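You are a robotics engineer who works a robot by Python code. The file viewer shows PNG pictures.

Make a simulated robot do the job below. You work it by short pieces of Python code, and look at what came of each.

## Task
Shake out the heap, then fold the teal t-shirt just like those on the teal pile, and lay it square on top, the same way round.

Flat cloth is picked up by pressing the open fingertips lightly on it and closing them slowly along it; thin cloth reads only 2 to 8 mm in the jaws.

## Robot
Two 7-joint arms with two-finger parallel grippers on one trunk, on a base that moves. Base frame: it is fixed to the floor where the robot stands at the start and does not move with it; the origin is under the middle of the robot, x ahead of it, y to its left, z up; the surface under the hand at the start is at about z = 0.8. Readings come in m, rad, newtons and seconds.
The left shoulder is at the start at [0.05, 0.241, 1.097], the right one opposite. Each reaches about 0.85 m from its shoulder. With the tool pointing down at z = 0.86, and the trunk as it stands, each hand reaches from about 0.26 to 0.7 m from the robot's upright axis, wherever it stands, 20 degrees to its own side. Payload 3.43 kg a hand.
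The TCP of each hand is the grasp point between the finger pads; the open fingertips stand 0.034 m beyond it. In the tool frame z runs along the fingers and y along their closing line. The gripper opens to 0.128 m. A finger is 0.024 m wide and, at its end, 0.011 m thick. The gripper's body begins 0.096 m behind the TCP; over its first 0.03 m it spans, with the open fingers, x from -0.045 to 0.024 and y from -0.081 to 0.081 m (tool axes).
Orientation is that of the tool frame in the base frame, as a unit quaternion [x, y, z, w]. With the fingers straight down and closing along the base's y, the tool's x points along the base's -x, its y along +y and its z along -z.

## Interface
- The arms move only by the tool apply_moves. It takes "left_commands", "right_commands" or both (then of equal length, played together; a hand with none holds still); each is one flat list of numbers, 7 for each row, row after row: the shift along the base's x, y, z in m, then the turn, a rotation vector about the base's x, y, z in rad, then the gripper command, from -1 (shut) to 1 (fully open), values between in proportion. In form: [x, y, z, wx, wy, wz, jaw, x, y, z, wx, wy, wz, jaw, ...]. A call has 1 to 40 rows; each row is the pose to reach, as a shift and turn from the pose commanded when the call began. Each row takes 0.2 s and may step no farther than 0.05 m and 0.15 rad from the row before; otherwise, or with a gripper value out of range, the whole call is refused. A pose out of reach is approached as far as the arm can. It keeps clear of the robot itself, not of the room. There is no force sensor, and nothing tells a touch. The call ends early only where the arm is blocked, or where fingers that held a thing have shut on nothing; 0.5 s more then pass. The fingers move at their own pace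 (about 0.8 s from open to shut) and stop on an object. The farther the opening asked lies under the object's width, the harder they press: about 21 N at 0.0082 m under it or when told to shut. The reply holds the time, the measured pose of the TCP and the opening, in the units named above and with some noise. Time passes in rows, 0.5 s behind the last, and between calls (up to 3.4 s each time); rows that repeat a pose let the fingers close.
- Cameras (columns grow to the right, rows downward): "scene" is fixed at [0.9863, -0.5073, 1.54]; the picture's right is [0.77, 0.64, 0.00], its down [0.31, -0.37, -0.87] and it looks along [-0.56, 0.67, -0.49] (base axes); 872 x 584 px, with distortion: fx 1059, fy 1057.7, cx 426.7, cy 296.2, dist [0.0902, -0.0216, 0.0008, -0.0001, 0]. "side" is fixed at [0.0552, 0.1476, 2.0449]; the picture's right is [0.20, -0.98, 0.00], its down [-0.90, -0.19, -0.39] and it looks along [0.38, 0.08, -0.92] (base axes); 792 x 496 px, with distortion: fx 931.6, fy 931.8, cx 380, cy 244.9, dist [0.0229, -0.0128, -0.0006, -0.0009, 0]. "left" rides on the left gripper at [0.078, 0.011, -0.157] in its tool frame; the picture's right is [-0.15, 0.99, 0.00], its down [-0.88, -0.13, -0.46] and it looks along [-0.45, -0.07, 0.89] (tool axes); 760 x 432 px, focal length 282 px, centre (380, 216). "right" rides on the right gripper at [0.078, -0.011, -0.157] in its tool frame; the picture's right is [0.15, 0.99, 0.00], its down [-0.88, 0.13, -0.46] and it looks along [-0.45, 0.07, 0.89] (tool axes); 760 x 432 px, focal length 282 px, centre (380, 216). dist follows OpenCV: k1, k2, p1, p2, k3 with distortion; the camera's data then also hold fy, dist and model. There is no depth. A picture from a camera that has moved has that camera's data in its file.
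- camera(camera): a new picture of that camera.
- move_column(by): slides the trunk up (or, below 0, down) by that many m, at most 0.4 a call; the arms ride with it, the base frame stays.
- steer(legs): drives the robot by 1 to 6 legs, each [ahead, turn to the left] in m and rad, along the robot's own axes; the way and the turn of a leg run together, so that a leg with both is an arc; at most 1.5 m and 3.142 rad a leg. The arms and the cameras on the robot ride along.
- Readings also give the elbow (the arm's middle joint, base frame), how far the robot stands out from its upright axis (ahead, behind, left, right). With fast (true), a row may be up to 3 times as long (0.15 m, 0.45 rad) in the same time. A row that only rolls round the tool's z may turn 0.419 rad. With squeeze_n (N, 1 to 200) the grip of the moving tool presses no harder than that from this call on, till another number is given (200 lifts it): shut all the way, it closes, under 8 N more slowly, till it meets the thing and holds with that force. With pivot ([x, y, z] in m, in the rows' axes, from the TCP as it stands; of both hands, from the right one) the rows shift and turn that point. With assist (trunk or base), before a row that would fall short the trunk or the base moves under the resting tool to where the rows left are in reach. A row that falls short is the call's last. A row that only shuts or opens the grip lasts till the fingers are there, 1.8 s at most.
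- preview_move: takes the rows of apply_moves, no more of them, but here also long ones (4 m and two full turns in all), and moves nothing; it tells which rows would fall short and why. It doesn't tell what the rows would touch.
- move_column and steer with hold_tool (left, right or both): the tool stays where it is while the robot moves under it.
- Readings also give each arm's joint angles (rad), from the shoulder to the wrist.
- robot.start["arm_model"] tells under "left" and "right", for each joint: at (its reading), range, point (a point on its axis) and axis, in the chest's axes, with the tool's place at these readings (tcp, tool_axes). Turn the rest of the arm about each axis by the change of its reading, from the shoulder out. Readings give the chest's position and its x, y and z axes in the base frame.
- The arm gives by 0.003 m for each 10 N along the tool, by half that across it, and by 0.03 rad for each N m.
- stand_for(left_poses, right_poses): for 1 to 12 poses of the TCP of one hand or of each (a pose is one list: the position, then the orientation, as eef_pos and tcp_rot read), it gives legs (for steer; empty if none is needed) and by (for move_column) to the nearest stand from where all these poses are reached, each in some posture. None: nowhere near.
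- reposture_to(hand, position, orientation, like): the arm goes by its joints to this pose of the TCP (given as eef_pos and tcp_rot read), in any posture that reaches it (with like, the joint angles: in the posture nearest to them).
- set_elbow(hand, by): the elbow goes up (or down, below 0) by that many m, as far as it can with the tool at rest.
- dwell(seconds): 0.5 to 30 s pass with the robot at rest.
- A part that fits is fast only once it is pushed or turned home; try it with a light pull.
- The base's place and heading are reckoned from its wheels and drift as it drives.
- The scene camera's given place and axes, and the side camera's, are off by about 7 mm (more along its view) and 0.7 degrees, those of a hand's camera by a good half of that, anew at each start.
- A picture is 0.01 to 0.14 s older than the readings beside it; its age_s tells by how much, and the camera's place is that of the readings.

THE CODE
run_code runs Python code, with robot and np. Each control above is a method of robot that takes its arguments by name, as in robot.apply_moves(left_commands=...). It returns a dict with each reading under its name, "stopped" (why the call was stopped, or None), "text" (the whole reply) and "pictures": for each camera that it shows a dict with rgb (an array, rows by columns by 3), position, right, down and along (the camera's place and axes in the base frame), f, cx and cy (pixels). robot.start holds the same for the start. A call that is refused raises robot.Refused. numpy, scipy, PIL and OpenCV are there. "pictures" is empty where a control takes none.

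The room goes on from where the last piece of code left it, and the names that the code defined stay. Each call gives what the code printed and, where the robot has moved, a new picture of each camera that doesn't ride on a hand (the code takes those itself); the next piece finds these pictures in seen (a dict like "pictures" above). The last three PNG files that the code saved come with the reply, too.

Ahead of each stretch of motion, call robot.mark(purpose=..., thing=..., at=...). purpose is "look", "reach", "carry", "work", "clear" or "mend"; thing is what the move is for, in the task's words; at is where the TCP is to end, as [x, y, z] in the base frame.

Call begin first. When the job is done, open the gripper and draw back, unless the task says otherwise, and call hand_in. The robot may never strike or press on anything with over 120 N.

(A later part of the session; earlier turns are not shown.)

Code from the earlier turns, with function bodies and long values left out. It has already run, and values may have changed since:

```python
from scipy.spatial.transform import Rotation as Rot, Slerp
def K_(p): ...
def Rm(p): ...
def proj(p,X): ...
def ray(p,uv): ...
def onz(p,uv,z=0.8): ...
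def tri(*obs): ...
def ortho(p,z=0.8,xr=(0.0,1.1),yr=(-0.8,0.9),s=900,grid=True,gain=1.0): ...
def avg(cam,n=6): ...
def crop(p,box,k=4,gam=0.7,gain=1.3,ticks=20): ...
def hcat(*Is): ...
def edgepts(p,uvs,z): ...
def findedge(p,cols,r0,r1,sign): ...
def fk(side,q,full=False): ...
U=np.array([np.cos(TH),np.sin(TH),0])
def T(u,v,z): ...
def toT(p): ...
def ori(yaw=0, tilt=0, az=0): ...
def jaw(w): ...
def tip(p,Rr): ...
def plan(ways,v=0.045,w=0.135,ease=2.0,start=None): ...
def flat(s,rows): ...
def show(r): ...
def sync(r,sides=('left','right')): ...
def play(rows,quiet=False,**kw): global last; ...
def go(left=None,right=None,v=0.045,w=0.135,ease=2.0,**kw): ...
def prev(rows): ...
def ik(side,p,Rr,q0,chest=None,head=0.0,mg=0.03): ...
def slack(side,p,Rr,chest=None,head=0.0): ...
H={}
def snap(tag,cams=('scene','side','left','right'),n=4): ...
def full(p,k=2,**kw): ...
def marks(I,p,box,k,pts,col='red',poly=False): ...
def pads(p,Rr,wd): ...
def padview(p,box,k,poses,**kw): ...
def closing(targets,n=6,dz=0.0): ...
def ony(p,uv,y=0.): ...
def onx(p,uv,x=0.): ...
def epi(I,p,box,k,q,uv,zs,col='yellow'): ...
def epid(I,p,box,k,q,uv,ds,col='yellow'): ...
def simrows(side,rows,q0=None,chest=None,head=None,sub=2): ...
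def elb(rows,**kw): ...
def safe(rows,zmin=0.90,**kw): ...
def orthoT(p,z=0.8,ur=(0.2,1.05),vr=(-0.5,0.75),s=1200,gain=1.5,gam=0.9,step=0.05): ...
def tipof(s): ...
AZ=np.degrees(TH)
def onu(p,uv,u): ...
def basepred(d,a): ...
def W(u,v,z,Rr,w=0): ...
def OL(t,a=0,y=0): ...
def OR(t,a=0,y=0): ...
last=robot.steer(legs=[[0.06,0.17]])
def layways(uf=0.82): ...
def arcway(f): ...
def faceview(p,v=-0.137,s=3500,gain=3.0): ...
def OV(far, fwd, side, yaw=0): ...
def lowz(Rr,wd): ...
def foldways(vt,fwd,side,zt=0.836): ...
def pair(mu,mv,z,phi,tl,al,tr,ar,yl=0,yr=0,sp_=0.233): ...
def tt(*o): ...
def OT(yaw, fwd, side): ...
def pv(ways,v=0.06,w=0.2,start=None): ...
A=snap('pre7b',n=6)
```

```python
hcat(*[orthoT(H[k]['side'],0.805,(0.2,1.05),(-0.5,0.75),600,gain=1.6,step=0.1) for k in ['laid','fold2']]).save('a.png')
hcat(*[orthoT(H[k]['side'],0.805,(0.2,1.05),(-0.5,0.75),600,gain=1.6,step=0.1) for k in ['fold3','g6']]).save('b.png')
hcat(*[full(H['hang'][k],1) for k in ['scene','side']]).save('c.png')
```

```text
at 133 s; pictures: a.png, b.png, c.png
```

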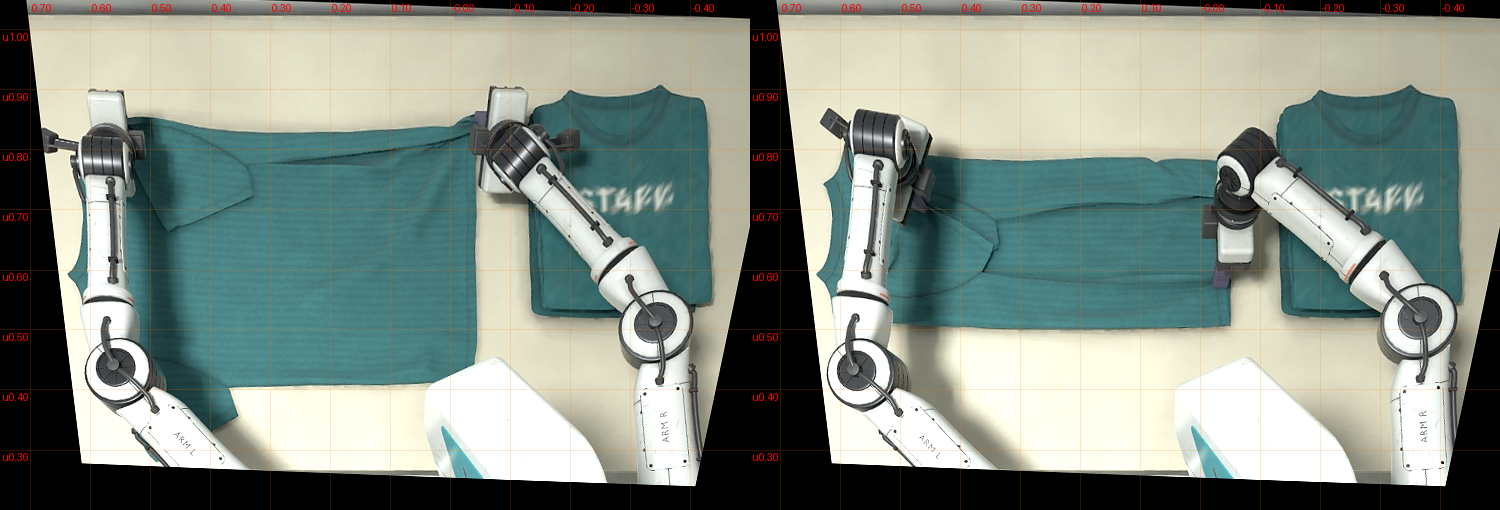

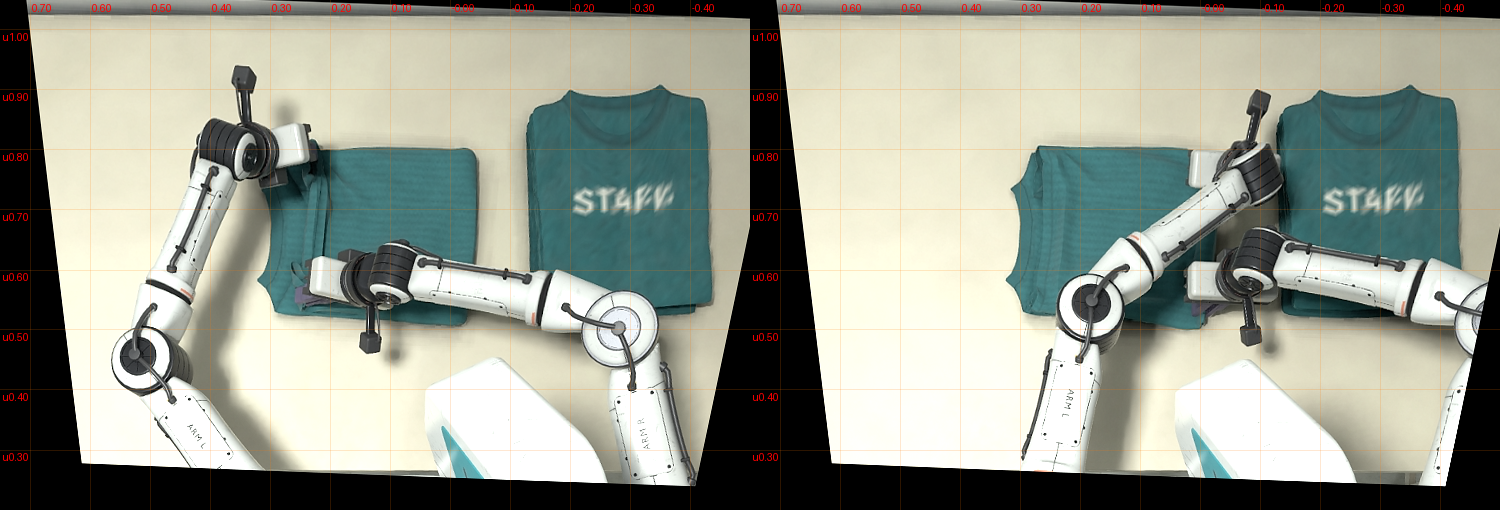

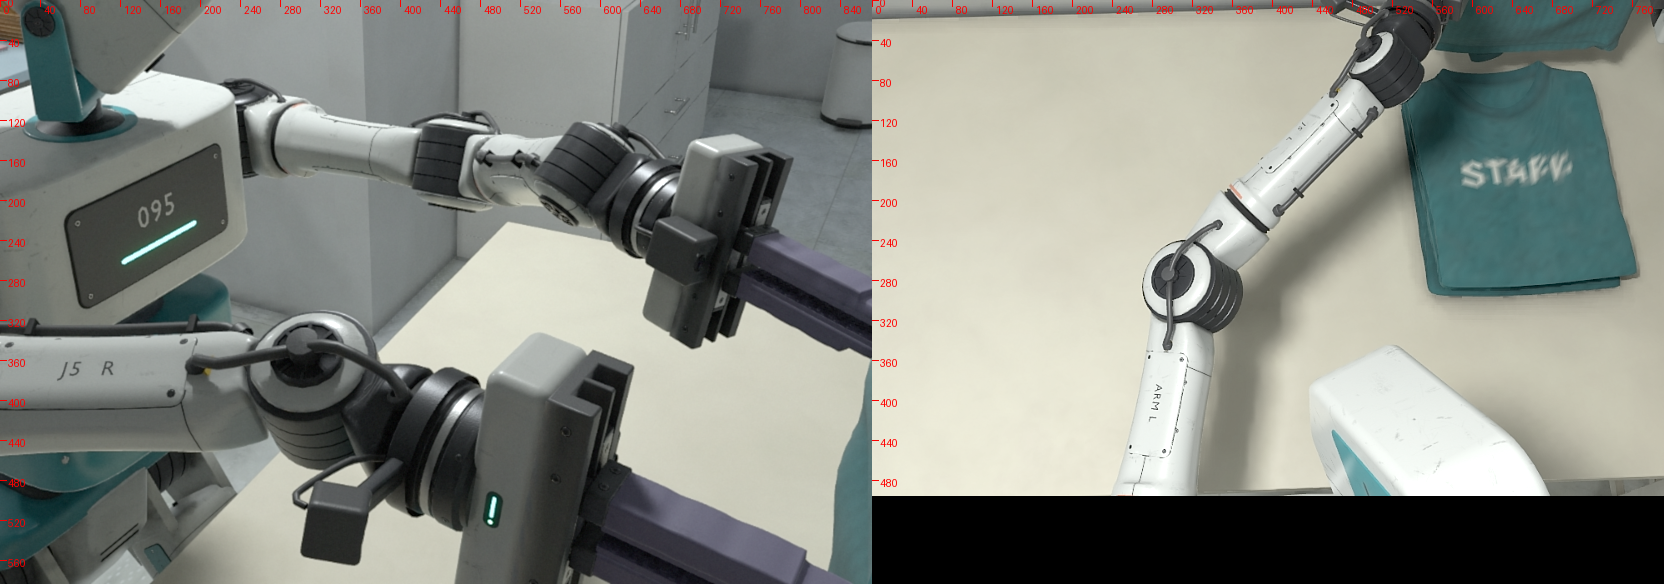

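```python
for c in ['left','right','side']: print(c,toT(A[c]['position']))
Ps=H['placed']['side']
# left-cam rays on the roll's outer boundary, at trial heights, shown in the 0.88 ortho of the side cam
def toortho(X,z=0.88):
    c=Ps['position']; return toT(c+(X-c)*(z-c[2])/(X[2]-c[2]))
for uv in [(360,137),(378,129),(395,118),(408,85),(399,45),(393,5),(415,58),(450,58),(495,25),(412,102),(421,85)]:
    print(uv,[ (z,np.round(toT(onz(A['left'],uv,z))[:2],3).tolist(),np.round(toortho(onz(A['left'],uv,z))[:2]+[0.002,0.006],3).tolist()) for z in (0.82,0.86,0.88,0.90)])
print()
for uv in [(368,146),(369,105),(376,60),(382,5),(400,148),(430,146)]:
    print(uv,[ (z,np.round(toT(onz(A['right'],uv,z))[:2],3).tolist(),np.round(toortho(onz(A['right'],uv,z))[:2]+[0.002,0.006],3).tolist()) for z in (0.86,0.87,0.88,0.89)])
crop(A['right'],(330,0,520,200),5,gain=1.5,gam=0.8).save('a.png')
crop(A['left'],(60,0,280,130),6,gain=1.5,gam=0.8).save('b.png')
```

```text
left [ 0.6065 -0.0819  1.0357]
right [ 0.6194 -0.4298  1.0383]
side [0.0889 0.1301 2.0449]
(360, 137) [(0.82, [0.969, -0.224], [0.928, -0.201]), (0.86, [0.902, -0.198], [0.89, -0.186]), (0.88, [0.868, -0.185], [0.87, -0.179]), (0.9, [0.834, -0.172], [0.85, -0.171])]
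(378, 129) [(0.82, [0.938, -0.192], [0.898, -0.17]), (0.86, [0.876, -0.172], [0.865, -0.16]), (0.88, [0.846, -0.161], [0.848, -0.155]), (0.9, [0.815, -0.151], [0.83, -0.15])]
(395, 118) [(0.82, [0.906, -0.165], [0.868, -0.145]), (0.86, [0.85, -0.15], [0.84, -0.139]), (0.88, [0.823, -0.142], [0.825, -0.136]), (0.9, [0.795, -0.134], [0.809, -0.133])]
(408, 85) [(0.82, [0.847, -0.148], [0.812, -0.128]), (0.86, [0.802, -0.136], [0.792, -0.125]), (0.88, [0.78, -0.129], [0.782, -0.123]), (0.9, [0.758, -0.123], [0.771, -0.122])]
(399, 45) [(0.82, [0.8, -0.156], [0.768, -0.136]), (0.86, [0.764, -0.142], [0.755, -0.131]), (0.88, [0.746, -0.135], [0.748, -0.129]), (0.9, [0.728, -0.128], [0.742, -0.127])]
(393, 5) [(0.82, [0.765, -0.159], [0.734, -0.139]), (0.86, [0.736, -0.145], [0.727, -0.134]), (0.88, [0.721, -0.138], [0.723, -0.132]), (0.9, [0.706, -0.13], [0.719, -0.129])]
(415, 58) [(0.82, [0.812, -0.14], [0.778, -0.121]), (0.86, [0.774, -0.13], [0.764, -0.119]), (0.88, [0.754, -0.124], [0.756, -0.118]), (0.9, [0.736, -0.119], [0.749, -0.117])]
(450, 58) [(0.82, [0.806, -0.108], [0.773, -0.091]), (0.86, [0.769, -0.104], [0.759, -0.094]), (0.88, [0.75, -0.101], [0.752, -0.095]), (0.9, [0.732, -0.099], [0.745, -0.097])]
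(495, 25) [(0.82, [0.771, -0.079], [0.739, -0.063]), (0.86, [0.74, -0.079], [0.731, -0.07]), (0.88, [0.725, -0.08], [0.727, -0.074]), (0.9, [0.71, -0.08], [0.723, -0.078])]
(412, 102) [(0.82, [0.871, -0.143], [0.835, -0.124]), (0.86, [0.822, -0.132], [0.812, -0.121]), (0.88, [0.798, -0.126], [0.8, -0.12]), (0.9, [0.773, -0.12], [0.787, -0.119])]
(421, 85) [(0.82, [0.843, -0.134], [0.808, -0.115]), (0.86, [0.8, -0.124], [0.79, -0.114]), (0.88, [0.778, -0.119], [0.78, -0.113]), (0.9, [0.756, -0.114], [0.769, -0.113])]

(368, 146) [(0.86, [0.876, -0.415], [0.865, -0.4]), (0.87, [0.862, -0.416], [0.857, -0.405]), (0.88, [0.848, -0.417], [0.85, -0.411]), (0.89, [0.833, -0.418], [0.842, -0.416])]
(369, 105) [(0.86, [0.815, -0.419], [0.805, -0.403]), (0.87, [0.804, -0.419], [0.8, -0.409]), (0.88, [0.793, -0.42], [0.795, -0.414]), (0.89, [0.782, -0.421], [0.79, -0.419])]
(376, 60) [(0.86, [0.77, -0.417], [0.76, -0.402]), (0.87, [0.761, -0.418], [0.758, -0.407]), (0.88, [0.753, -0.419], [0.755, -0.413]), (0.89, [0.744, -0.419], [0.752, -0.418])]
(382, 5) [(0.86, [0.732, -0.418], [0.723, -0.402]), (0.87, [0.726, -0.418], [0.722, -0.408]), (0.88, [0.719, -0.419], [0.721, -0.413]), (0.89, [0.713, -0.42], [0.72, -0.418])]
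(400, 148) [(0.86, [0.875, -0.38], [0.864, -0.366]), (0.87, [0.861, -0.383], [0.856, -0.373]), (0.88, [0.847, -0.386], [0.849, -0.38]), (0.89, [0.832, -0.389], [0.841, -0.387])]
(430, 146) [(0.86, [0.868, -0.349], [0.856, -0.335]), (0.87, [0.854, -0.354], [0.849, -0.344]), (0.88, [0.84, -0.358], [0.842, -0.352]), (0.89, [0.826, -0.363], [0.834, -0.361])]
at 133 s; pictures: a.png, b.png
```

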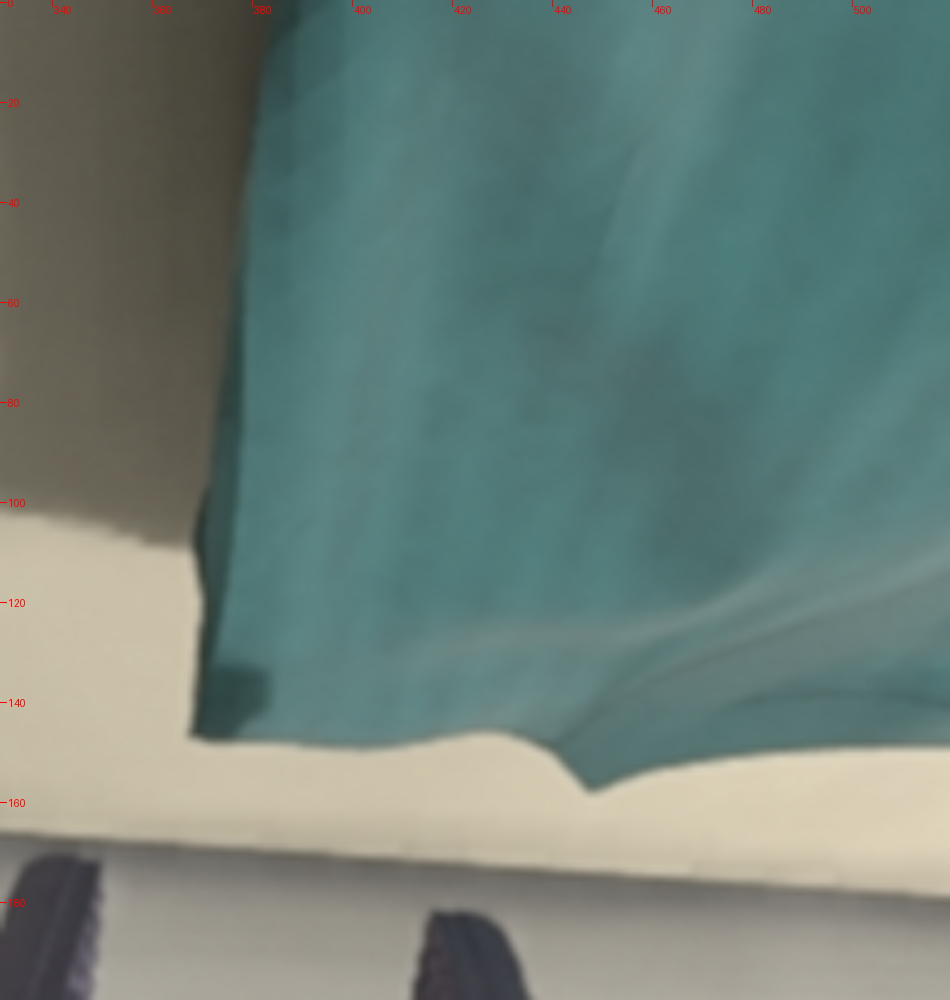

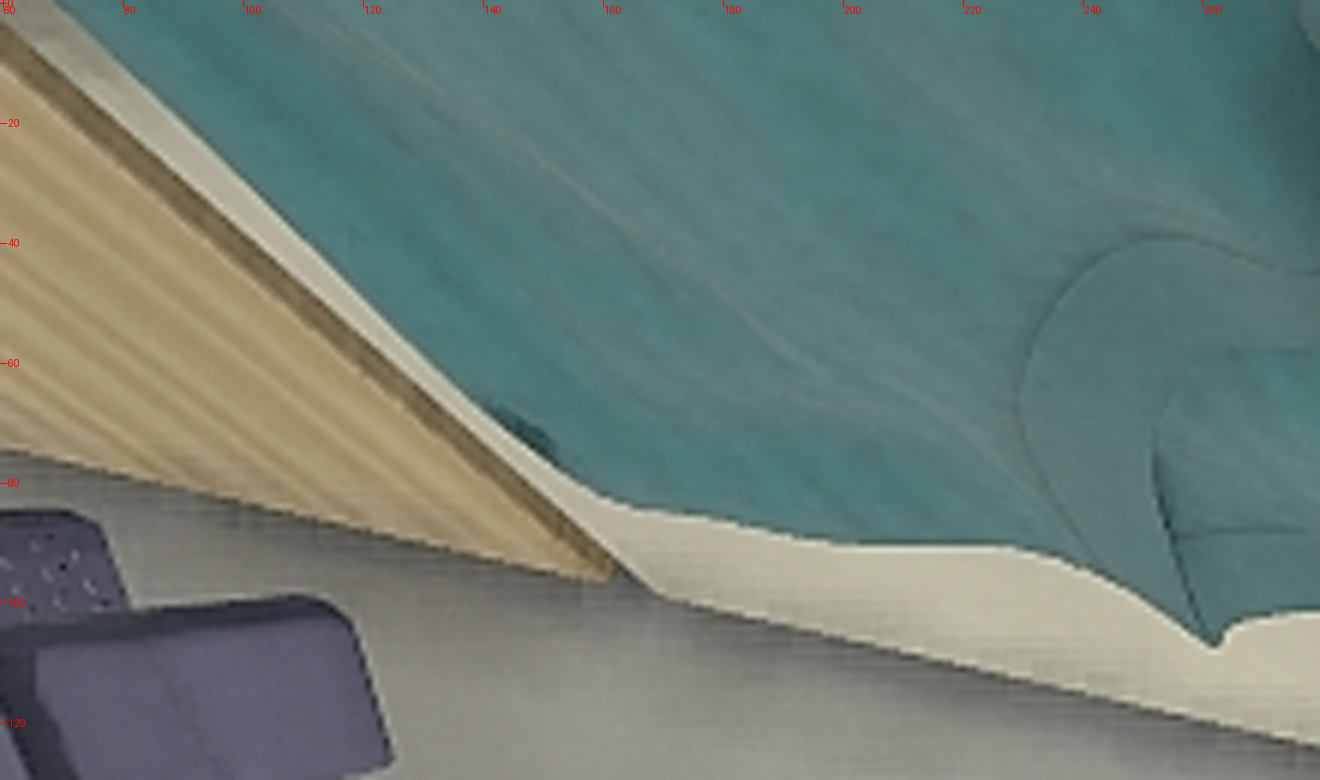

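```python
poses=[(np.array(last[s+'_eef_pos']),Rot.from_quat(last[s+'_tcp_rot']),last[s+'_width']) for s in ('left','right')]
print([np.round(proj(A['side'],np.array(q)).mean(0)) for ps in poses for q in pads(*ps)])
padview(A['side'],(500,30,792,130),5,poses).save('a.png')
padview(A['left'],(0,60,480,220),3,poses).save('b.png')
padview(A['right'],(300,130,760,290),3,poses).save('c.png')
```

```text
[array([568.,  64.]), array([528.,  75.]), array([769.,  63.]), array([731.,  63.])]
at 133 s; pictures: a.png, b.png, c.png
```

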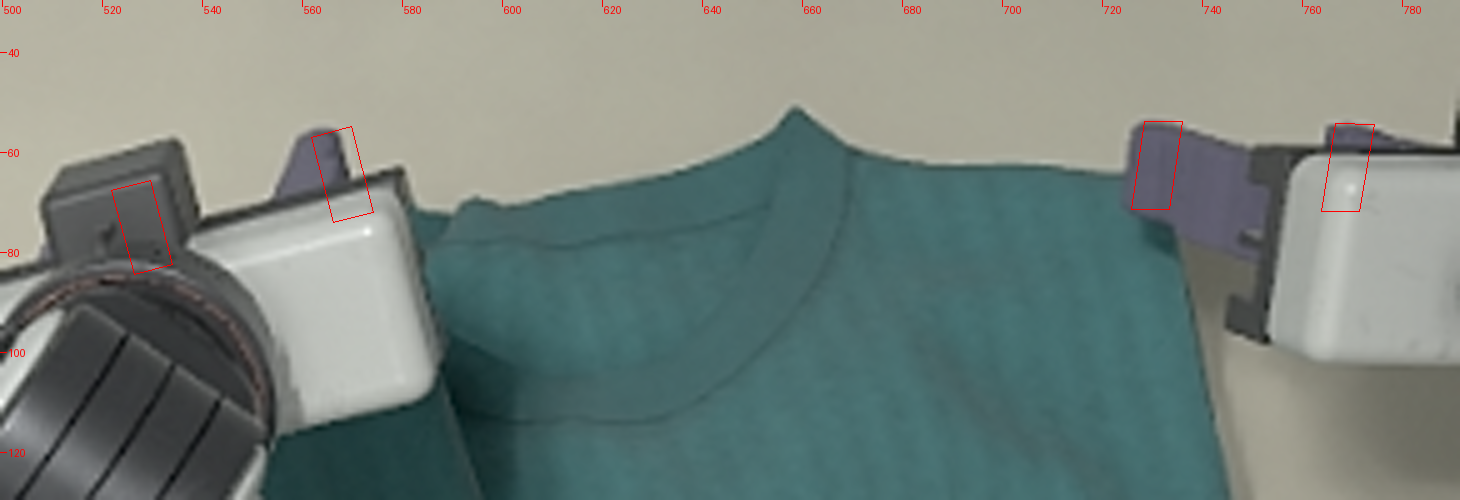

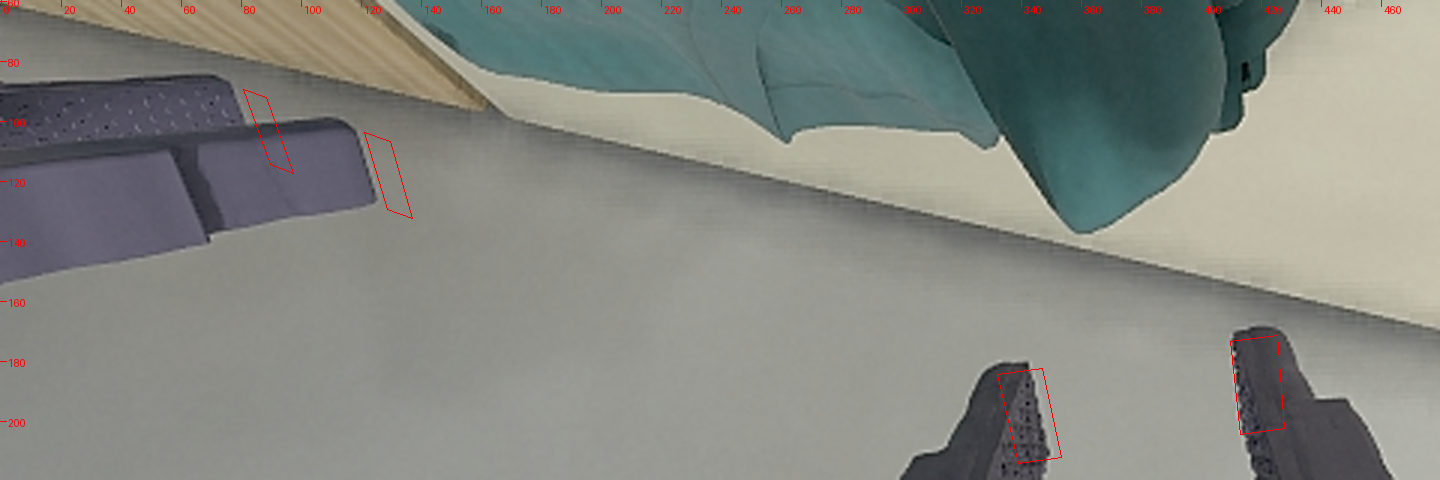

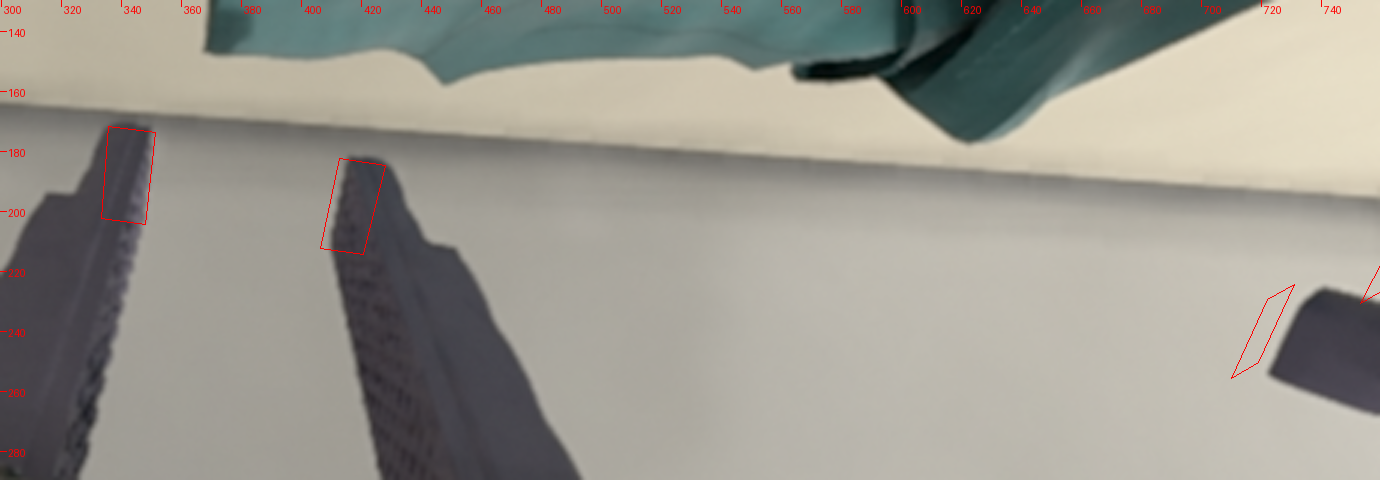

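```python
print(A['left'].keys(), {k:v for k,v in A['left'].items() if k!='rgb'})
crop(A['left'],(40,70,180,150),9,gain=1.5,gam=0.8,ticks=10).save('a.png')
hcat(crop(A['left'],(320,160,440,230),6,gain=1.5,gam=0.8,ticks=10),crop(A['right'],(320,160,440,230),6,gain=1.5,gam=0.8,ticks=10)).save('b.png')
hcat(crop(A['right'],(700,210,760,280),9,gain=1.5,gam=0.8,ticks=10),crop(A['right'],(170,130,240,175),9,gain=1.5,gam=0.8,ticks=10)).save('c.png')
for s,ps in zip('LR',poses):
    for q in pads(*ps):
        print(s,[ (c,np.round(proj(A[c],np.array(q)),1).tolist()) for c in ('left','right')])
```

```text
dict_keys(['position', 'right', 'down', 'along', 'f', 'cx', 'cy', 'age_s', 'rgb']) {'position': array([0.6085, 0.0654, 1.0357]), 'right': array([-0.1245,  0.9429, -0.3091]), 'down': array([0.2441, 0.3312, 0.9115]), 'along': array([ 0.9617,  0.0381, -0.2714]), 'f': 282.5, 'cx': 380.0, 'cy': 216.0, 'age_s': 0.026}
L [('left', [[353.4, 212.1], [347.1, 182.2], [331.9, 184.3], [339.0, 214.0]]), ('right', [[719.0, 250.4], [731.1, 224.4], [721.9, 229.4], [710.2, 255.6]])]
L [('left', [[412.9, 204.2], [409.8, 173.4], [425.5, 171.2], [427.8, 202.3]]), ('right', [[753.1, 230.7], [766.4, 204.9], [774.5, 200.4], [761.0, 226.1]])]
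R [('left', [[97.3, 117.3], [88.4, 92.0], [80.6, 89.3], [89.8, 114.5]]), ('right', [[348.0, 204.4], [351.3, 173.8], [335.7, 171.5], [333.2, 202.4]])]
R [('left', [[128.8, 129.2], [121.1, 103.6], [129.7, 106.6], [137.0, 132.4]]), ('right', [[406.4, 212.3], [412.8, 182.5], [427.9, 184.6], [420.7, 214.2]])]
at 133 s; pictures: a.png, b.png, c.png
```

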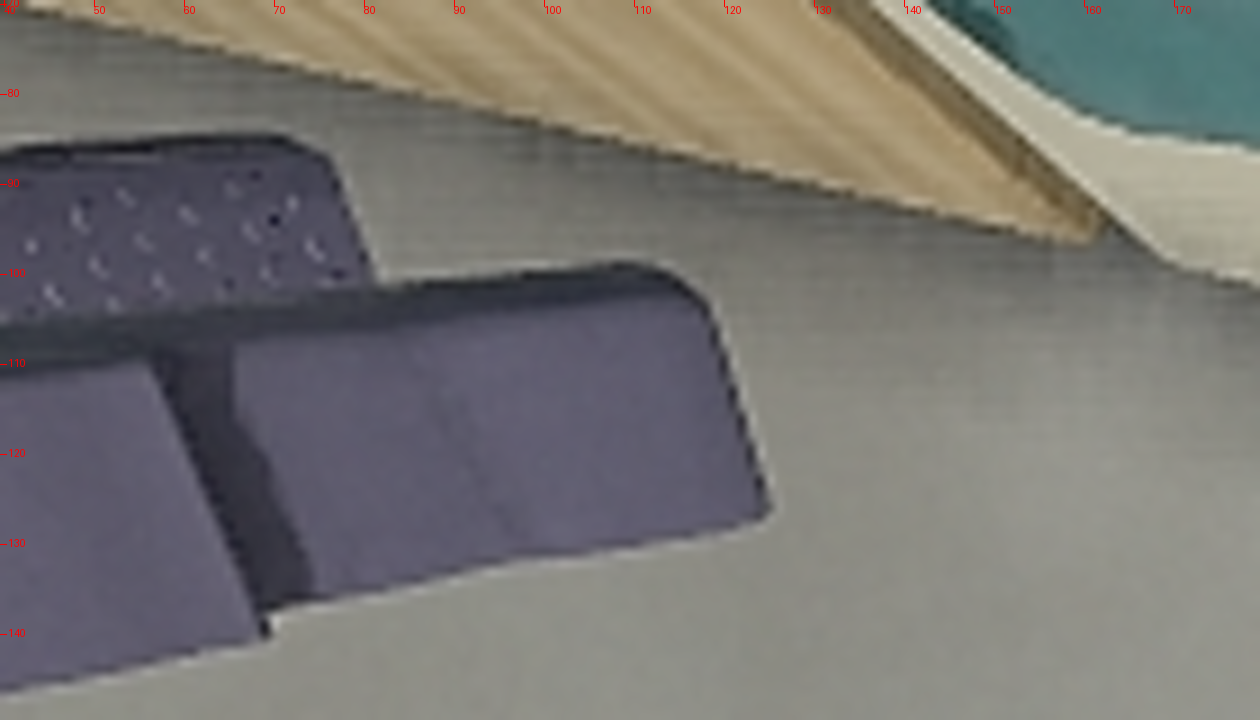

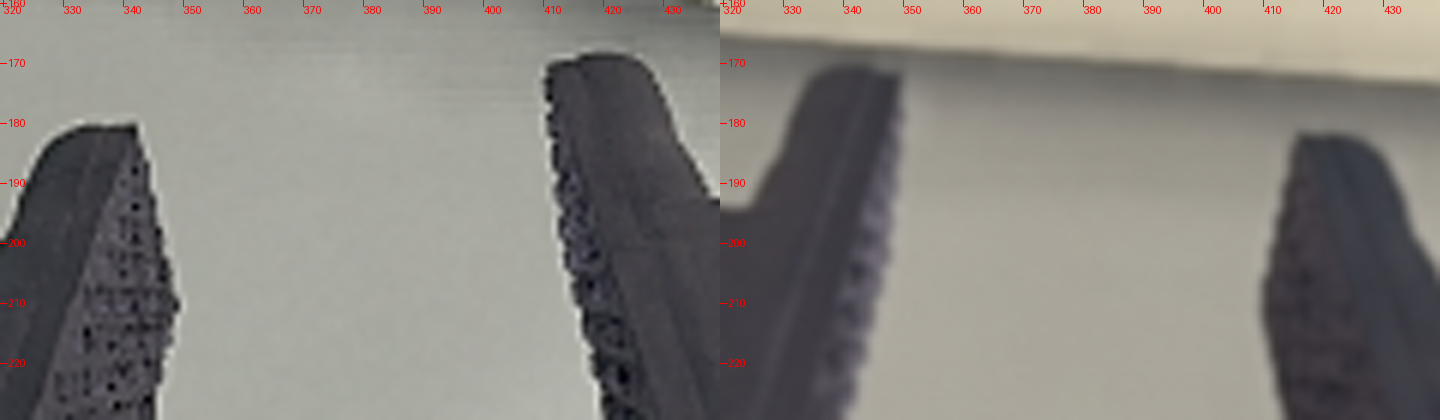

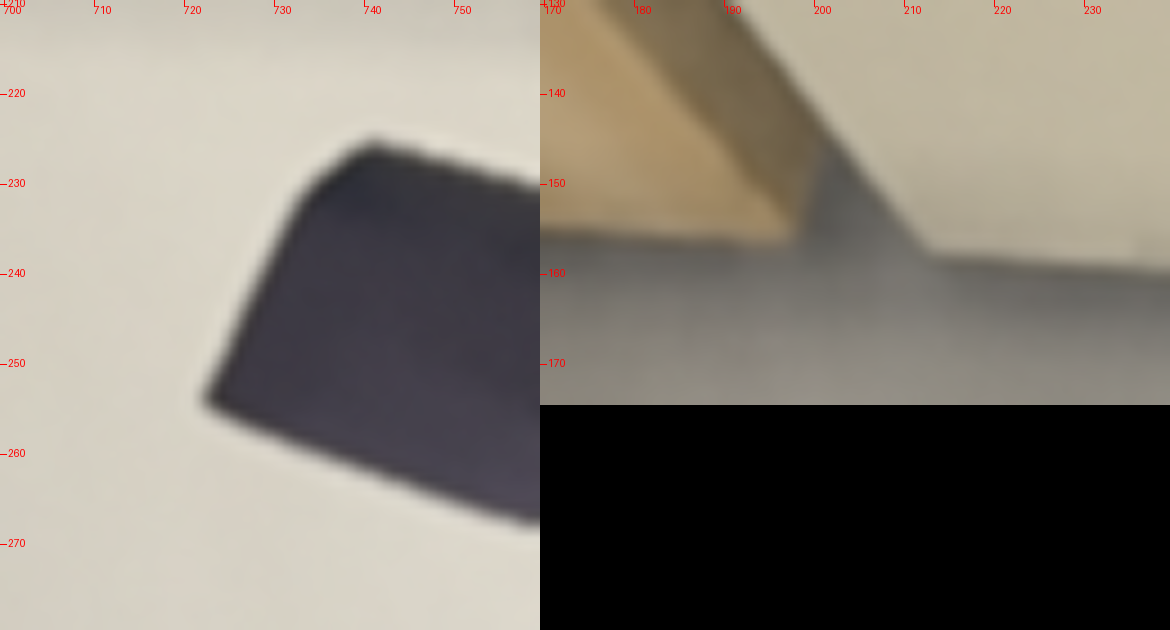

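```python
from scipy.optimize import least_squares
def corr(p,x):
    M=np.array([p['right'],p['down'],p['along']]).T
    M2=M@Rot.from_rotvec(x[3:6]).as_matrix()
    q=dict(p); q['position']=np.array(p['position'])+M@x[:3]; q['right'],q['down'],q['along']=M2.T
    return q
def padpt(ps,s,a,b,off=0): 
    p,Rr,wd=ps; return p+Rr.apply([a,s*(wd/2+b+off),0.034])
def edgepts(p,xs,y0f,rng=8):
    g=np.asarray(p['rgb'],float).mean(2); out=[]
    for x in xs:
        y0=int(y0f(x)); col=g[max(0,y0-rng):y0+rng+1,x-1:x+2].mean(1); d=np.abs(np.diff(col)); i=d.argmax()
        lo,hi=max(0,i-2),min(len(d),i+3); out.append((x,max(0,y0-rng)+0.5+(d[lo:hi]*np.arange(lo,hi)).sum()/d[lo:hi].sum()))
    return out
eL=edgepts(A['left'],[200,280,480,600,740],lambda x:98.5+(x-168)*(233-98.5)/(760-168),5)
eR=edgepts(A['right'],[230,300,480,600,740],lambda x:157.7+(x-212)*(196-157.7)/(760-212),5)
g=np.asarray(A['side']['rgb'],float).mean(2)
print(eL,eR)
full(A['side'],2).save('a.png')
```

```text
[(200, np.float64(106.19335736354275)), (280, np.float64(124.3955223880597)), (480, np.float64(169.86339592700344)), (600, np.float64(196.2983135824977)), (740, np.float64(228.4686990544506))] [(230, np.float64(158.66846411305318)), (300, np.float64(163.68503620273532)), (480, np.float64(175.79579025110783)), (600, np.float64(184.2690364489354)), (740, np.float64(193.58658854166666))]
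at 133 s; pictures: a.png
```

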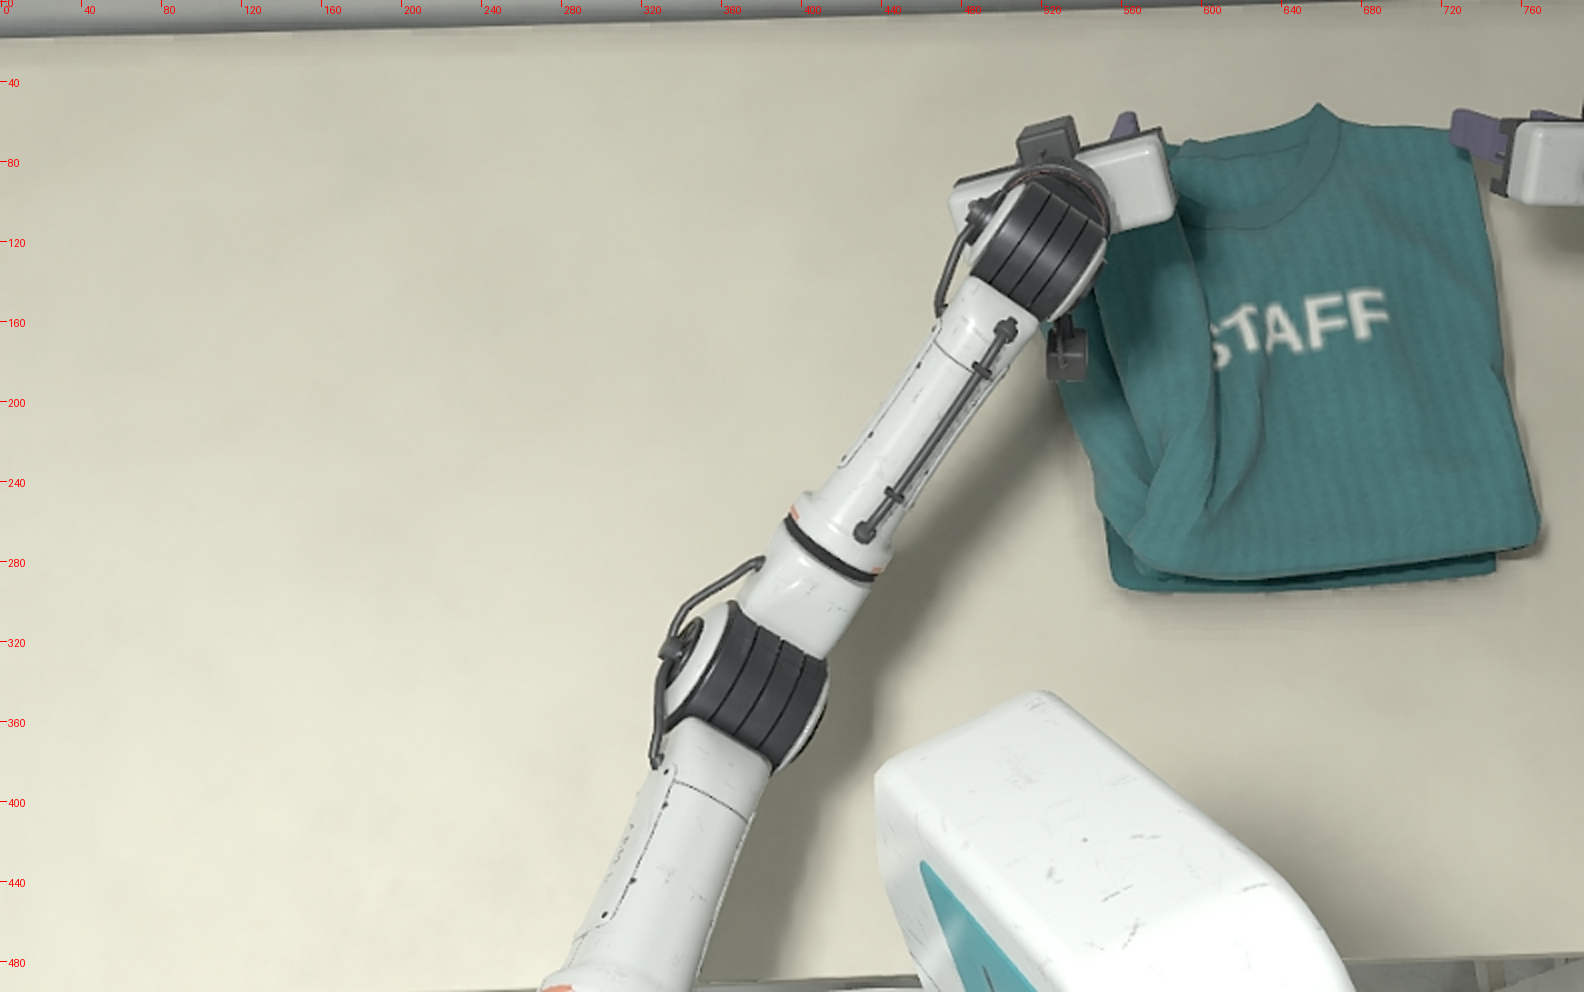

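```python
eS=edgepts(A['side'],[20,150,300,450,600],lambda x:19-x*(19-0)/740,3)
print(eS)
PL,PR=poses
known=[('left',PL,-1,.012,0,(342,180.3)),('left',PL,-1,-.012,0,(349,211)),('left',PL,1,.012,0,(410,170)),
       ('right',PR,-1,.012,0,(349.5,171.7)),('right',PR,1,.012,0,(415.5,181.7)),('right',PR,1,-.012,0,(409.7,211)),
       ('left',PR,-1,.012,0,(76.5,86.5)),('left',PR,1,-.012,.007,(125.3,127)),('left',PR,1,.012,.007,(118,102.5)),
       ('right',PL,-1,.012,0,(741,225.3)),('right',PL,-1,-.012,.007,(722,254)),
       ('side',PR,1,.012,.007,(724,71)),('side',PR,1,-.012,.007,(726.5,54.5)),('side',PR,-1,-.012,0,(765,54.5)),('side',PL,-1,-.012,0,(560.5,56))]
shared=[([('left',(168,98.5)),('right',(212.3,157.7))],0.8005),([('left',(161,96.5)),('right',(198,156.3))],None),
        ([('left',(262,107.5)),('right',(448,157.5)),('side',(658.7,50.7))],None)]
X0=[tri(*[(A[c],uv) for c,uv in o])[0] for o,_ in shared]
names=['left','right','side']
def res(x):
    C={c:corr(A[c],x[6*i:6*i+6]) for i,c in enumerate(names)}; off=x[18]; r=[]
    for c,ps,s,a,b,uv in known: r+=list((proj(C[c],padpt(ps,s,a,b,off))-uv)/1.0)
    for i,(o,z) in enumerate(shared):
        X=x[21+3*i:24+3*i]
        for c,uv in o: r+=list((proj(C[c],X)-uv)/0.7)
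        if z: r.append((X[2]-z)/0.002)
    for c,e in (('left',eL),('right',eR),('side',eS)):
        for uv in e:
            t=toT(onz(C[c],uv,0.8005)); r.append((t[0]-x[19]-x[20]*t[1])/(0.001 if c=='side' else 0.004))
    for i,c in enumerate(names):
        k=1 if c=='side' else 0.55
        r+=list(x[6*i:6*i+3]/(k*np.array([.005,.005,.009])))+list(x[6*i+3:6*i+6]/(k*np.radians(0.5)))
    r.append(off/0.002)
    return np.array(r)
x0=np.r_[np.zeros(19),1.03,0,np.concatenate(X0)]
sol=least_squares(res,x0,x_scale=0.01,diff_step=None,method='lm') 
x=sol.x; print(np.round(res(x),1)); 
CAL={c:x[6*i:6*i+6] for i,c in enumerate(names)}
for c in names: print(c,np.round(CAL[c][:3]*1000,1),np.round(np.degrees(CAL[c][3:]),2))
print(x[18:21],[toT(x[21+3*i:24+3*i]) for i in range(3)])
```

```text
[(20, np.float64(18.340963855421688)), (150, np.float64(14.976503019165136)), (300, np.float64(11.13766329800345)), (450, np.float64(6.732876712328768)), (600, np.float64(2.493738585963997))]
[-0.1 -0.3 -0.4 -0.1  0.3  0.4  0.   0.1  0.6 -0.5 -0.3  0.8  0.3  0.2
  0.5  0.8 -0.3 -1.3 -0.3 -0.9  0.1  0.6  0.6  0.3  0.7 -0.7 -0.7 -0.1
 -0.2  0.1 -0.1  0.2  0.  -0.2 -0.  -0.   0.2  0.  -0.2 -0.  -0.  -0.2
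  0.2 -0.3  0.3  0.1 -0.  -0.4 -1.1 -1.  -0.1  0.1  0.   0.3  0.2 -0.1
  0.2  0.1  0.4 -0.1  0.3  0.1  1.3 -0.8  0.7 -0.1  0.   0.2  1.   0.1
 -0.6  0.1  0.1 -0.  -0.4 -0.2  0.3 -0.4  0.6]
left [0.9 0.2 6.6] [-0.21  0.19 -0.02]
right [0.  0.5 5. ] [ 0.02 -0.15  0.02]
side [ 0.5 -0.1 -3.4] [-0.11  0.14 -0.2 ]
[ 0.00121521  1.02528254 -0.00240967] [array([ 1.0267, -0.6469,  0.8005]), array([ 1.0305, -0.6703,  0.7975]), array([ 0.889 , -0.3241,  0.8606])]
at 133 s; pictures: none, as the robot has not moved
```

```python
def calib(S): return {c:(corr(p,CAL[c]) if c in CAL and not p.get('cal') else p)|{'cal':True} for c,p in S.items()}
for k in H: H[k]=calib(H[k])
def snap(tag,cams=('scene','side','left','right'),n=4):
    H[tag]=calib({c:avg(c,n) for c in cams}); H[tag+'_r']=dict(last); return H[tag]
A=H['pre7b']; Ps=H['placed']['side']
print('roll end',tt(('left',(360,137)),('right',(622,177))))
print('R collar',tt(('left',(262,107.5)),('right',(448,157.5))))
print('R shoulder',tt(('left',(161,83)),('right',(368,146))))
for uv in [(360,137),(378,129),(395,118),(408,85),(399,45),(415,58),(450,58),(495,25)]:
    print(uv,[ (z,np.round(toT(onz(A['left'],uv,z))[:2],3).tolist(),np.round(toortho(onz(A['left'],uv,z))[:2],3).tolist()) for z in (0.82,0.86,0.88,0.90)])
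for uv in [(368,146),(369,105),(376,60),(400,148),(430,146)]:
    print(uv,[ (z,np.round(toT(onz(A['right'],uv,z))[:2],3).tolist(),np.round(toortho(onz(A['right'],uv,z))[:2],3).tolist()) for z in (0.86,0.87,0.88,0.89)])
orthoT(Ps,0.88,(0.45,0.95),(-0.47,-0.02),1900,gain=2,step=0.02).save('a.png')
orthoT(H['hang']['side'],0.855,(0.45,0.95),(-0.47,-0.02),1900,gain=2,step=0.02).save('b.png')
```

```text
roll end ([0.839, -0.1698, 0.9005], [0.4, 0.4])
R collar ([0.8888, -0.324, 0.8605], [0.1, 0.1])
R shoulder ([0.8428, -0.4173, 0.8861], [0.6, 0.7])
(360, 137) [(0.82, [0.974, -0.222], [0.931, -0.205]), (0.86, [0.907, -0.196], [0.893, -0.191]), (0.88, [0.873, -0.183], [0.873, -0.183]), (0.9, [0.839, -0.17], [0.852, -0.175])]
(378, 129) [(0.82, [0.944, -0.19], [0.902, -0.174]), (0.86, [0.882, -0.17], [0.868, -0.165]), (0.88, [0.851, -0.16], [0.851, -0.16]), (0.9, [0.82, -0.15], [0.832, -0.155])]
(395, 118) [(0.82, [0.912, -0.164], [0.871, -0.15]), (0.86, [0.856, -0.149], [0.843, -0.144]), (0.88, [0.828, -0.141], [0.828, -0.141]), (0.9, [0.8, -0.133], [0.812, -0.138])]
(408, 85) [(0.82, [0.852, -0.146], [0.815, -0.133]), (0.86, [0.808, -0.134], [0.795, -0.13]), (0.88, [0.785, -0.128], [0.785, -0.128]), (0.9, [0.763, -0.122], [0.774, -0.127])]
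(399, 45) [(0.82, [0.806, -0.154], [0.771, -0.141]), (0.86, [0.77, -0.141], [0.759, -0.136]), (0.88, [0.752, -0.134], [0.752, -0.134]), (0.9, [0.734, -0.128], [0.745, -0.132])]
(415, 58) [(0.82, [0.817, -0.14], [0.782, -0.126]), (0.86, [0.779, -0.129], [0.768, -0.124]), (0.88, [0.76, -0.123], [0.76, -0.123]), (0.9, [0.741, -0.118], [0.752, -0.122])]
(450, 58) [(0.82, [0.811, -0.108], [0.776, -0.096]), (0.86, [0.774, -0.103], [0.763, -0.099]), (0.88, [0.756, -0.1], [0.756, -0.1]), (0.9, [0.737, -0.098], [0.748, -0.102])]
(495, 25) [(0.82, [0.776, -0.078], [0.743, -0.068]), (0.86, [0.746, -0.079], [0.735, -0.076]), (0.88, [0.731, -0.08], [0.731, -0.08]), (0.9, [0.715, -0.08], [0.726, -0.084])]
(368, 146) [(0.86, [0.879, -0.415], [0.866, -0.406]), (0.87, [0.865, -0.416], [0.858, -0.412]), (0.88, [0.85, -0.417], [0.85, -0.417]), (0.89, [0.836, -0.418], [0.842, -0.422])]
(369, 105) [(0.86, [0.819, -0.419], [0.806, -0.41]), (0.87, [0.808, -0.42], [0.802, -0.415]), (0.88, [0.797, -0.42], [0.797, -0.42]), (0.89, [0.786, -0.421], [0.792, -0.425])]
(376, 60) [(0.86, [0.774, -0.417], [0.762, -0.408]), (0.87, [0.765, -0.418], [0.759, -0.413]), (0.88, [0.757, -0.419], [0.757, -0.419]), (0.89, [0.748, -0.419], [0.754, -0.424])]
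(400, 148) [(0.86, [0.878, -0.381], [0.865, -0.372]), (0.87, [0.864, -0.384], [0.857, -0.379]), (0.88, [0.85, -0.386], [0.85, -0.386]), (0.89, [0.835, -0.389], [0.842, -0.394])]
(430, 146) [(0.86, [0.871, -0.35], [0.857, -0.342]), (0.87, [0.857, -0.354], [0.85, -0.35]), (0.88, [0.843, -0.359], [0.843, -0.359]), (0.89, [0.829, -0.363], [0.835, -0.368])]
at 133 s; pictures: a.png, b.png
```

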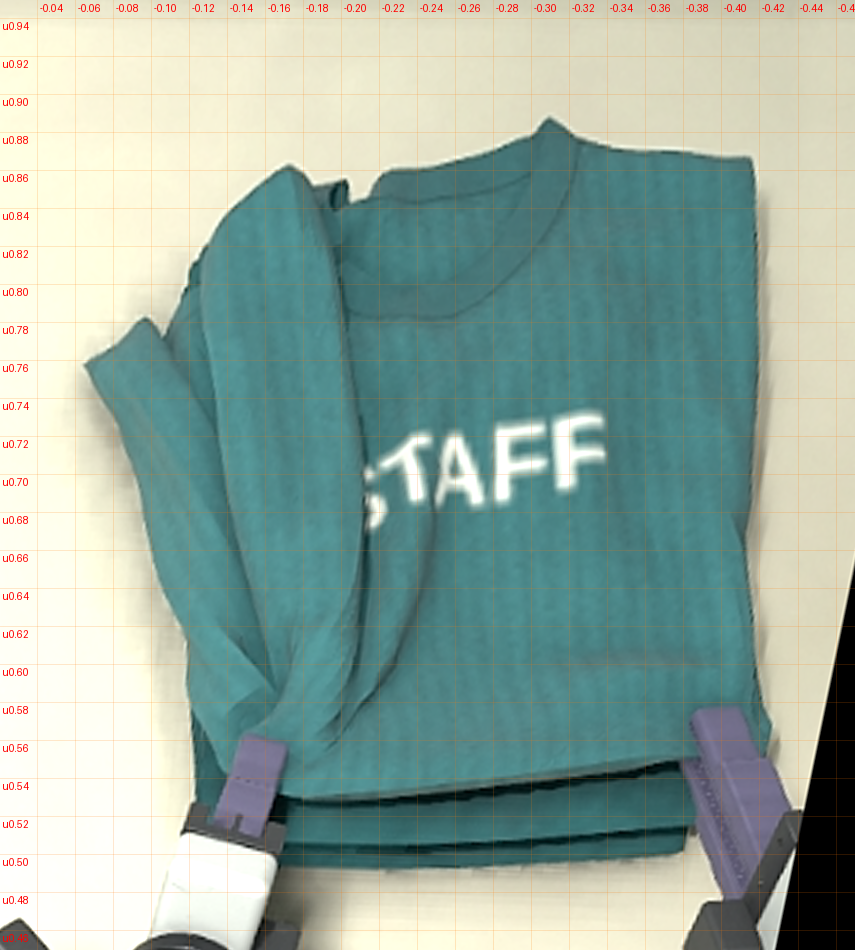

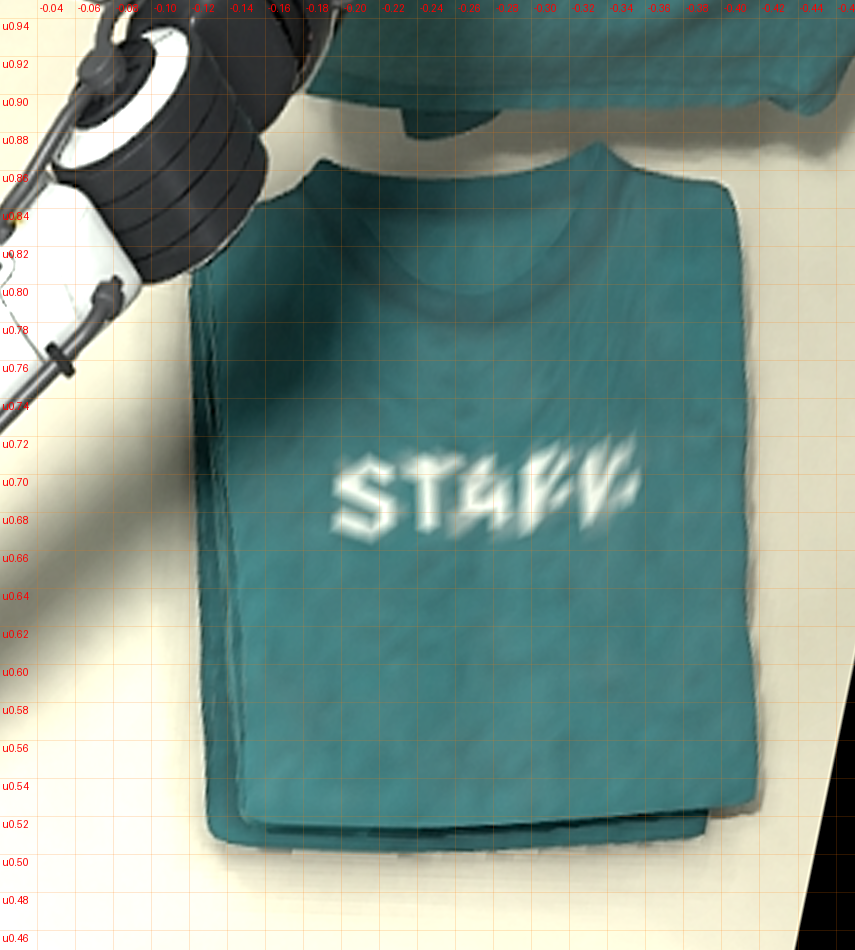

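```python
RL7=OT(0,44,-22); RR7=OT(0,44,7)
gL=W(0.808,-0.137,0.878,RL7,0.046); gR=W(0.838,-0.407,0.875,RR7,0.046)
for g in (gL,gR): print([np.round([toT(c) for c in q],3).tolist() for q in pads(*g)])
def OH(yaw,tilt,side=0): # heading yaw (table frame), tilt about the closing axis toward the heading, then lean toward +v
    return Rot.from_rotvec(U*np.radians(side))*ori(AZ+yaw,tilt,AZ+yaw)
print((OH(0,44,7)*RR7.inv()).magnitude())
st={'left':[gL[0],gL[1],0.0],'right':[gR[0],gR[1],0.0]}
def arc():
    Lw=[W(0.775,-0.125,0.96,OH(-15,54,-15)),W(0.66,-0.085,1.07,OH(-50,68,-5)),W(0.52,-0.065,1.10,OH(-90,70)),W(0.40,-0.06,1.03,OH(-130,50)),W(0.325,-0.06,0.91,OH(-160,28,-8)),W(0.305,-0.06,0.825,OH(-175,20,-12))]
    Rw=[W(0.80,-0.415,0.97,OH(12,54,4)),W(0.67,-0.43,1.09,OH(42,66)),W(0.51,-0.44,1.125,OH(80,66)),W(0.37,-0.45,1.05,OH(125,48)),W(0.28,-0.455,0.92,OH(158,26)),W(0.26,-0.455,0.825,OH(172,15,5))]
    return Lw,Rw
Lw,Rw=arc()
print(pv({'left':[gL]+Lw,'right':[gR]+Rw}))
rows=plan({'left':[gL]+Lw,'right':[gR]+Rw}); print(len(rows['left']))
for s in rows:
    o=simrows(s,rows[s])
    for i in range(0,len(o),3): print(s,i,np.round(o[i][0],2),toT(o[i][1]),toT(o[i][2]),round(o[i][3],4))
```

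```text
[[[0.817, -0.155, 0.894], [0.799, -0.161, 0.879], [0.799, -0.172, 0.883], [0.817, -0.165, 0.898]], [[0.817, -0.113, 0.877], [0.799, -0.119, 0.862], [0.799, -0.109, 0.858], [0.817, -0.102, 0.873]]]
[[[0.847, -0.431, 0.88], [0.829, -0.429, 0.864], [0.829, -0.44, 0.863], [0.847, -0.442, 0.879]], [[0.847, -0.385, 0.886], [0.829, -0.383, 0.87], [0.829, -0.372, 0.871], [0.847, -0.374, 0.887]]]
2.259406572275432e-16
right hand would fall short: row 11, 12, 13, 14, 15, 16, 17, 18, 19 (row 11: joint 5, 6 at its end (1 is at the shoulder); short by 0.004 m and 0.035 rad; another posture of the arm reaches the last pose; with assist the robot looks for a place from which the rows are in reach)
30
left 0 [ 1.17 -0.24 -0.52  0.95  0.19 -1.24  0.87] [0.4004 0.1239 0.997 ] [ 0.6116 -0.05    1.1218] 0.0002
left 3 [ 1.04 -0.18 -0.61  1.09  0.14 -1.14  0.78] [0.3892 0.141  0.9581] [ 0.5922 -0.0478  1.0746] 0.0002
left 6 [ 0.97  0.03 -0.61  1.57  0.37 -1.22  0.5 ] [0.3898 0.206  0.9355] [0.5369 0.0245 1.1247] 0.0002
left 9 [ 0.93  0.24 -0.51  1.86  0.79 -1.21  0.17] [0.383  0.2747 0.9299] [0.5002 0.1118 1.1538] 0.0002
left 12 [ 0.95  0.34 -0.39  1.88  1.31 -1.31 -0.16] [0.3825 0.3068 0.9417] [0.503  0.1683 1.1798] 0.0002
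left 15 [ 1.01  0.34 -0.34  1.8   1.68 -1.51 -0.42] [0.3903 0.3073 0.9556] [0.5222 0.1876 1.1979] 0.0002
left 18 [ 1.09  0.3  -0.43  1.71  1.82 -1.73 -0.58] [0.4039 0.2908 0.9749] [0.5333 0.1557 1.2103] 0.0002
left 21 [ 1.13  0.21 -0.56  1.67  1.89 -1.91 -0.72] [0.4121 0.2629 0.9828] [0.5315 0.0968 1.2032] 0.0002
left 24 [ 1.08  0.17 -0.69  1.81  1.8  -1.97 -0.92] [0.4058 0.2484 0.9651] [0.484  0.0489 1.1761] 0.0002
left 27 [ 0.98  0.17 -0.88  1.96  1.6  -1.96 -1.18] [0.3903 0.2454 0.9358] [0.4266 0.0096 1.1187] 0.0002
right 0 [ 1.68  0.67 -1.68  0.88  1.63 -0.85  0.18] [ 0.332  -0.4484  1.1216] [ 0.6317 -0.4274  1.1297] 0.0002
right 3 [ 1.58  0.75 -1.6   0.93  1.69 -0.68 -0.01] [ 0.3185 -0.4653  1.0977] [ 0.6187 -0.4512  1.0928] 0.0002
right 6 [ 1.61  1.02 -1.41  1.16  1.95 -0.8  -0.44] [ 0.2527 -0.5186  1.1072] [ 0.5485 -0.5173  1.161 ] 0.0002
right 9 [ 1.58  1.18 -1.23  1.16  2.28 -1.1  -0.89] [ 0.2078 -0.5412  1.1054] [ 0.4888 -0.5919  1.1993] 0.0002
right 12 [ 1.65  1.15 -1.16  0.91  2.43 -1.62 -1.16] [ 0.2132 -0.5385  1.1157] [ 0.4676 -0.655   1.2256] 0.0002
right 15 [ 2.06  1.12 -1.87  0.77  2.8  -1.95 -1.49] [ 0.2088 -0.5332  1.1632] [ 0.4621 -0.6769  1.2377] 0.0084
right 18 [ 2.16  1.22 -2.02  1.08  2.8  -1.95 -1.67] [ 0.1787 -0.545   1.1584] [ 0.4598 -0.6342  1.2165] 0.0648
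right 21 [ 2.15  1.25 -2.02  1.36  2.8  -1.95 -1.78] [ 0.1713 -0.5485  1.1517] [ 0.4682 -0.5666  1.195 ] 0.1352
right 24 [ 2.16  1.39 -2.02  1.68  2.19 -1.95 -2.17] [ 0.1368 -0.5587  1.1314] [ 0.432  -0.5176  1.1706] 0.0671
right 27 [ 2.61  1.55 -2.51  1.95  1.9  -1.95 -2.46] [ 0.0929 -0.5638  1.1045] [ 0.3822 -0.4867  1.1307] 0.0167
at 133 s; pictures: scene, side
```

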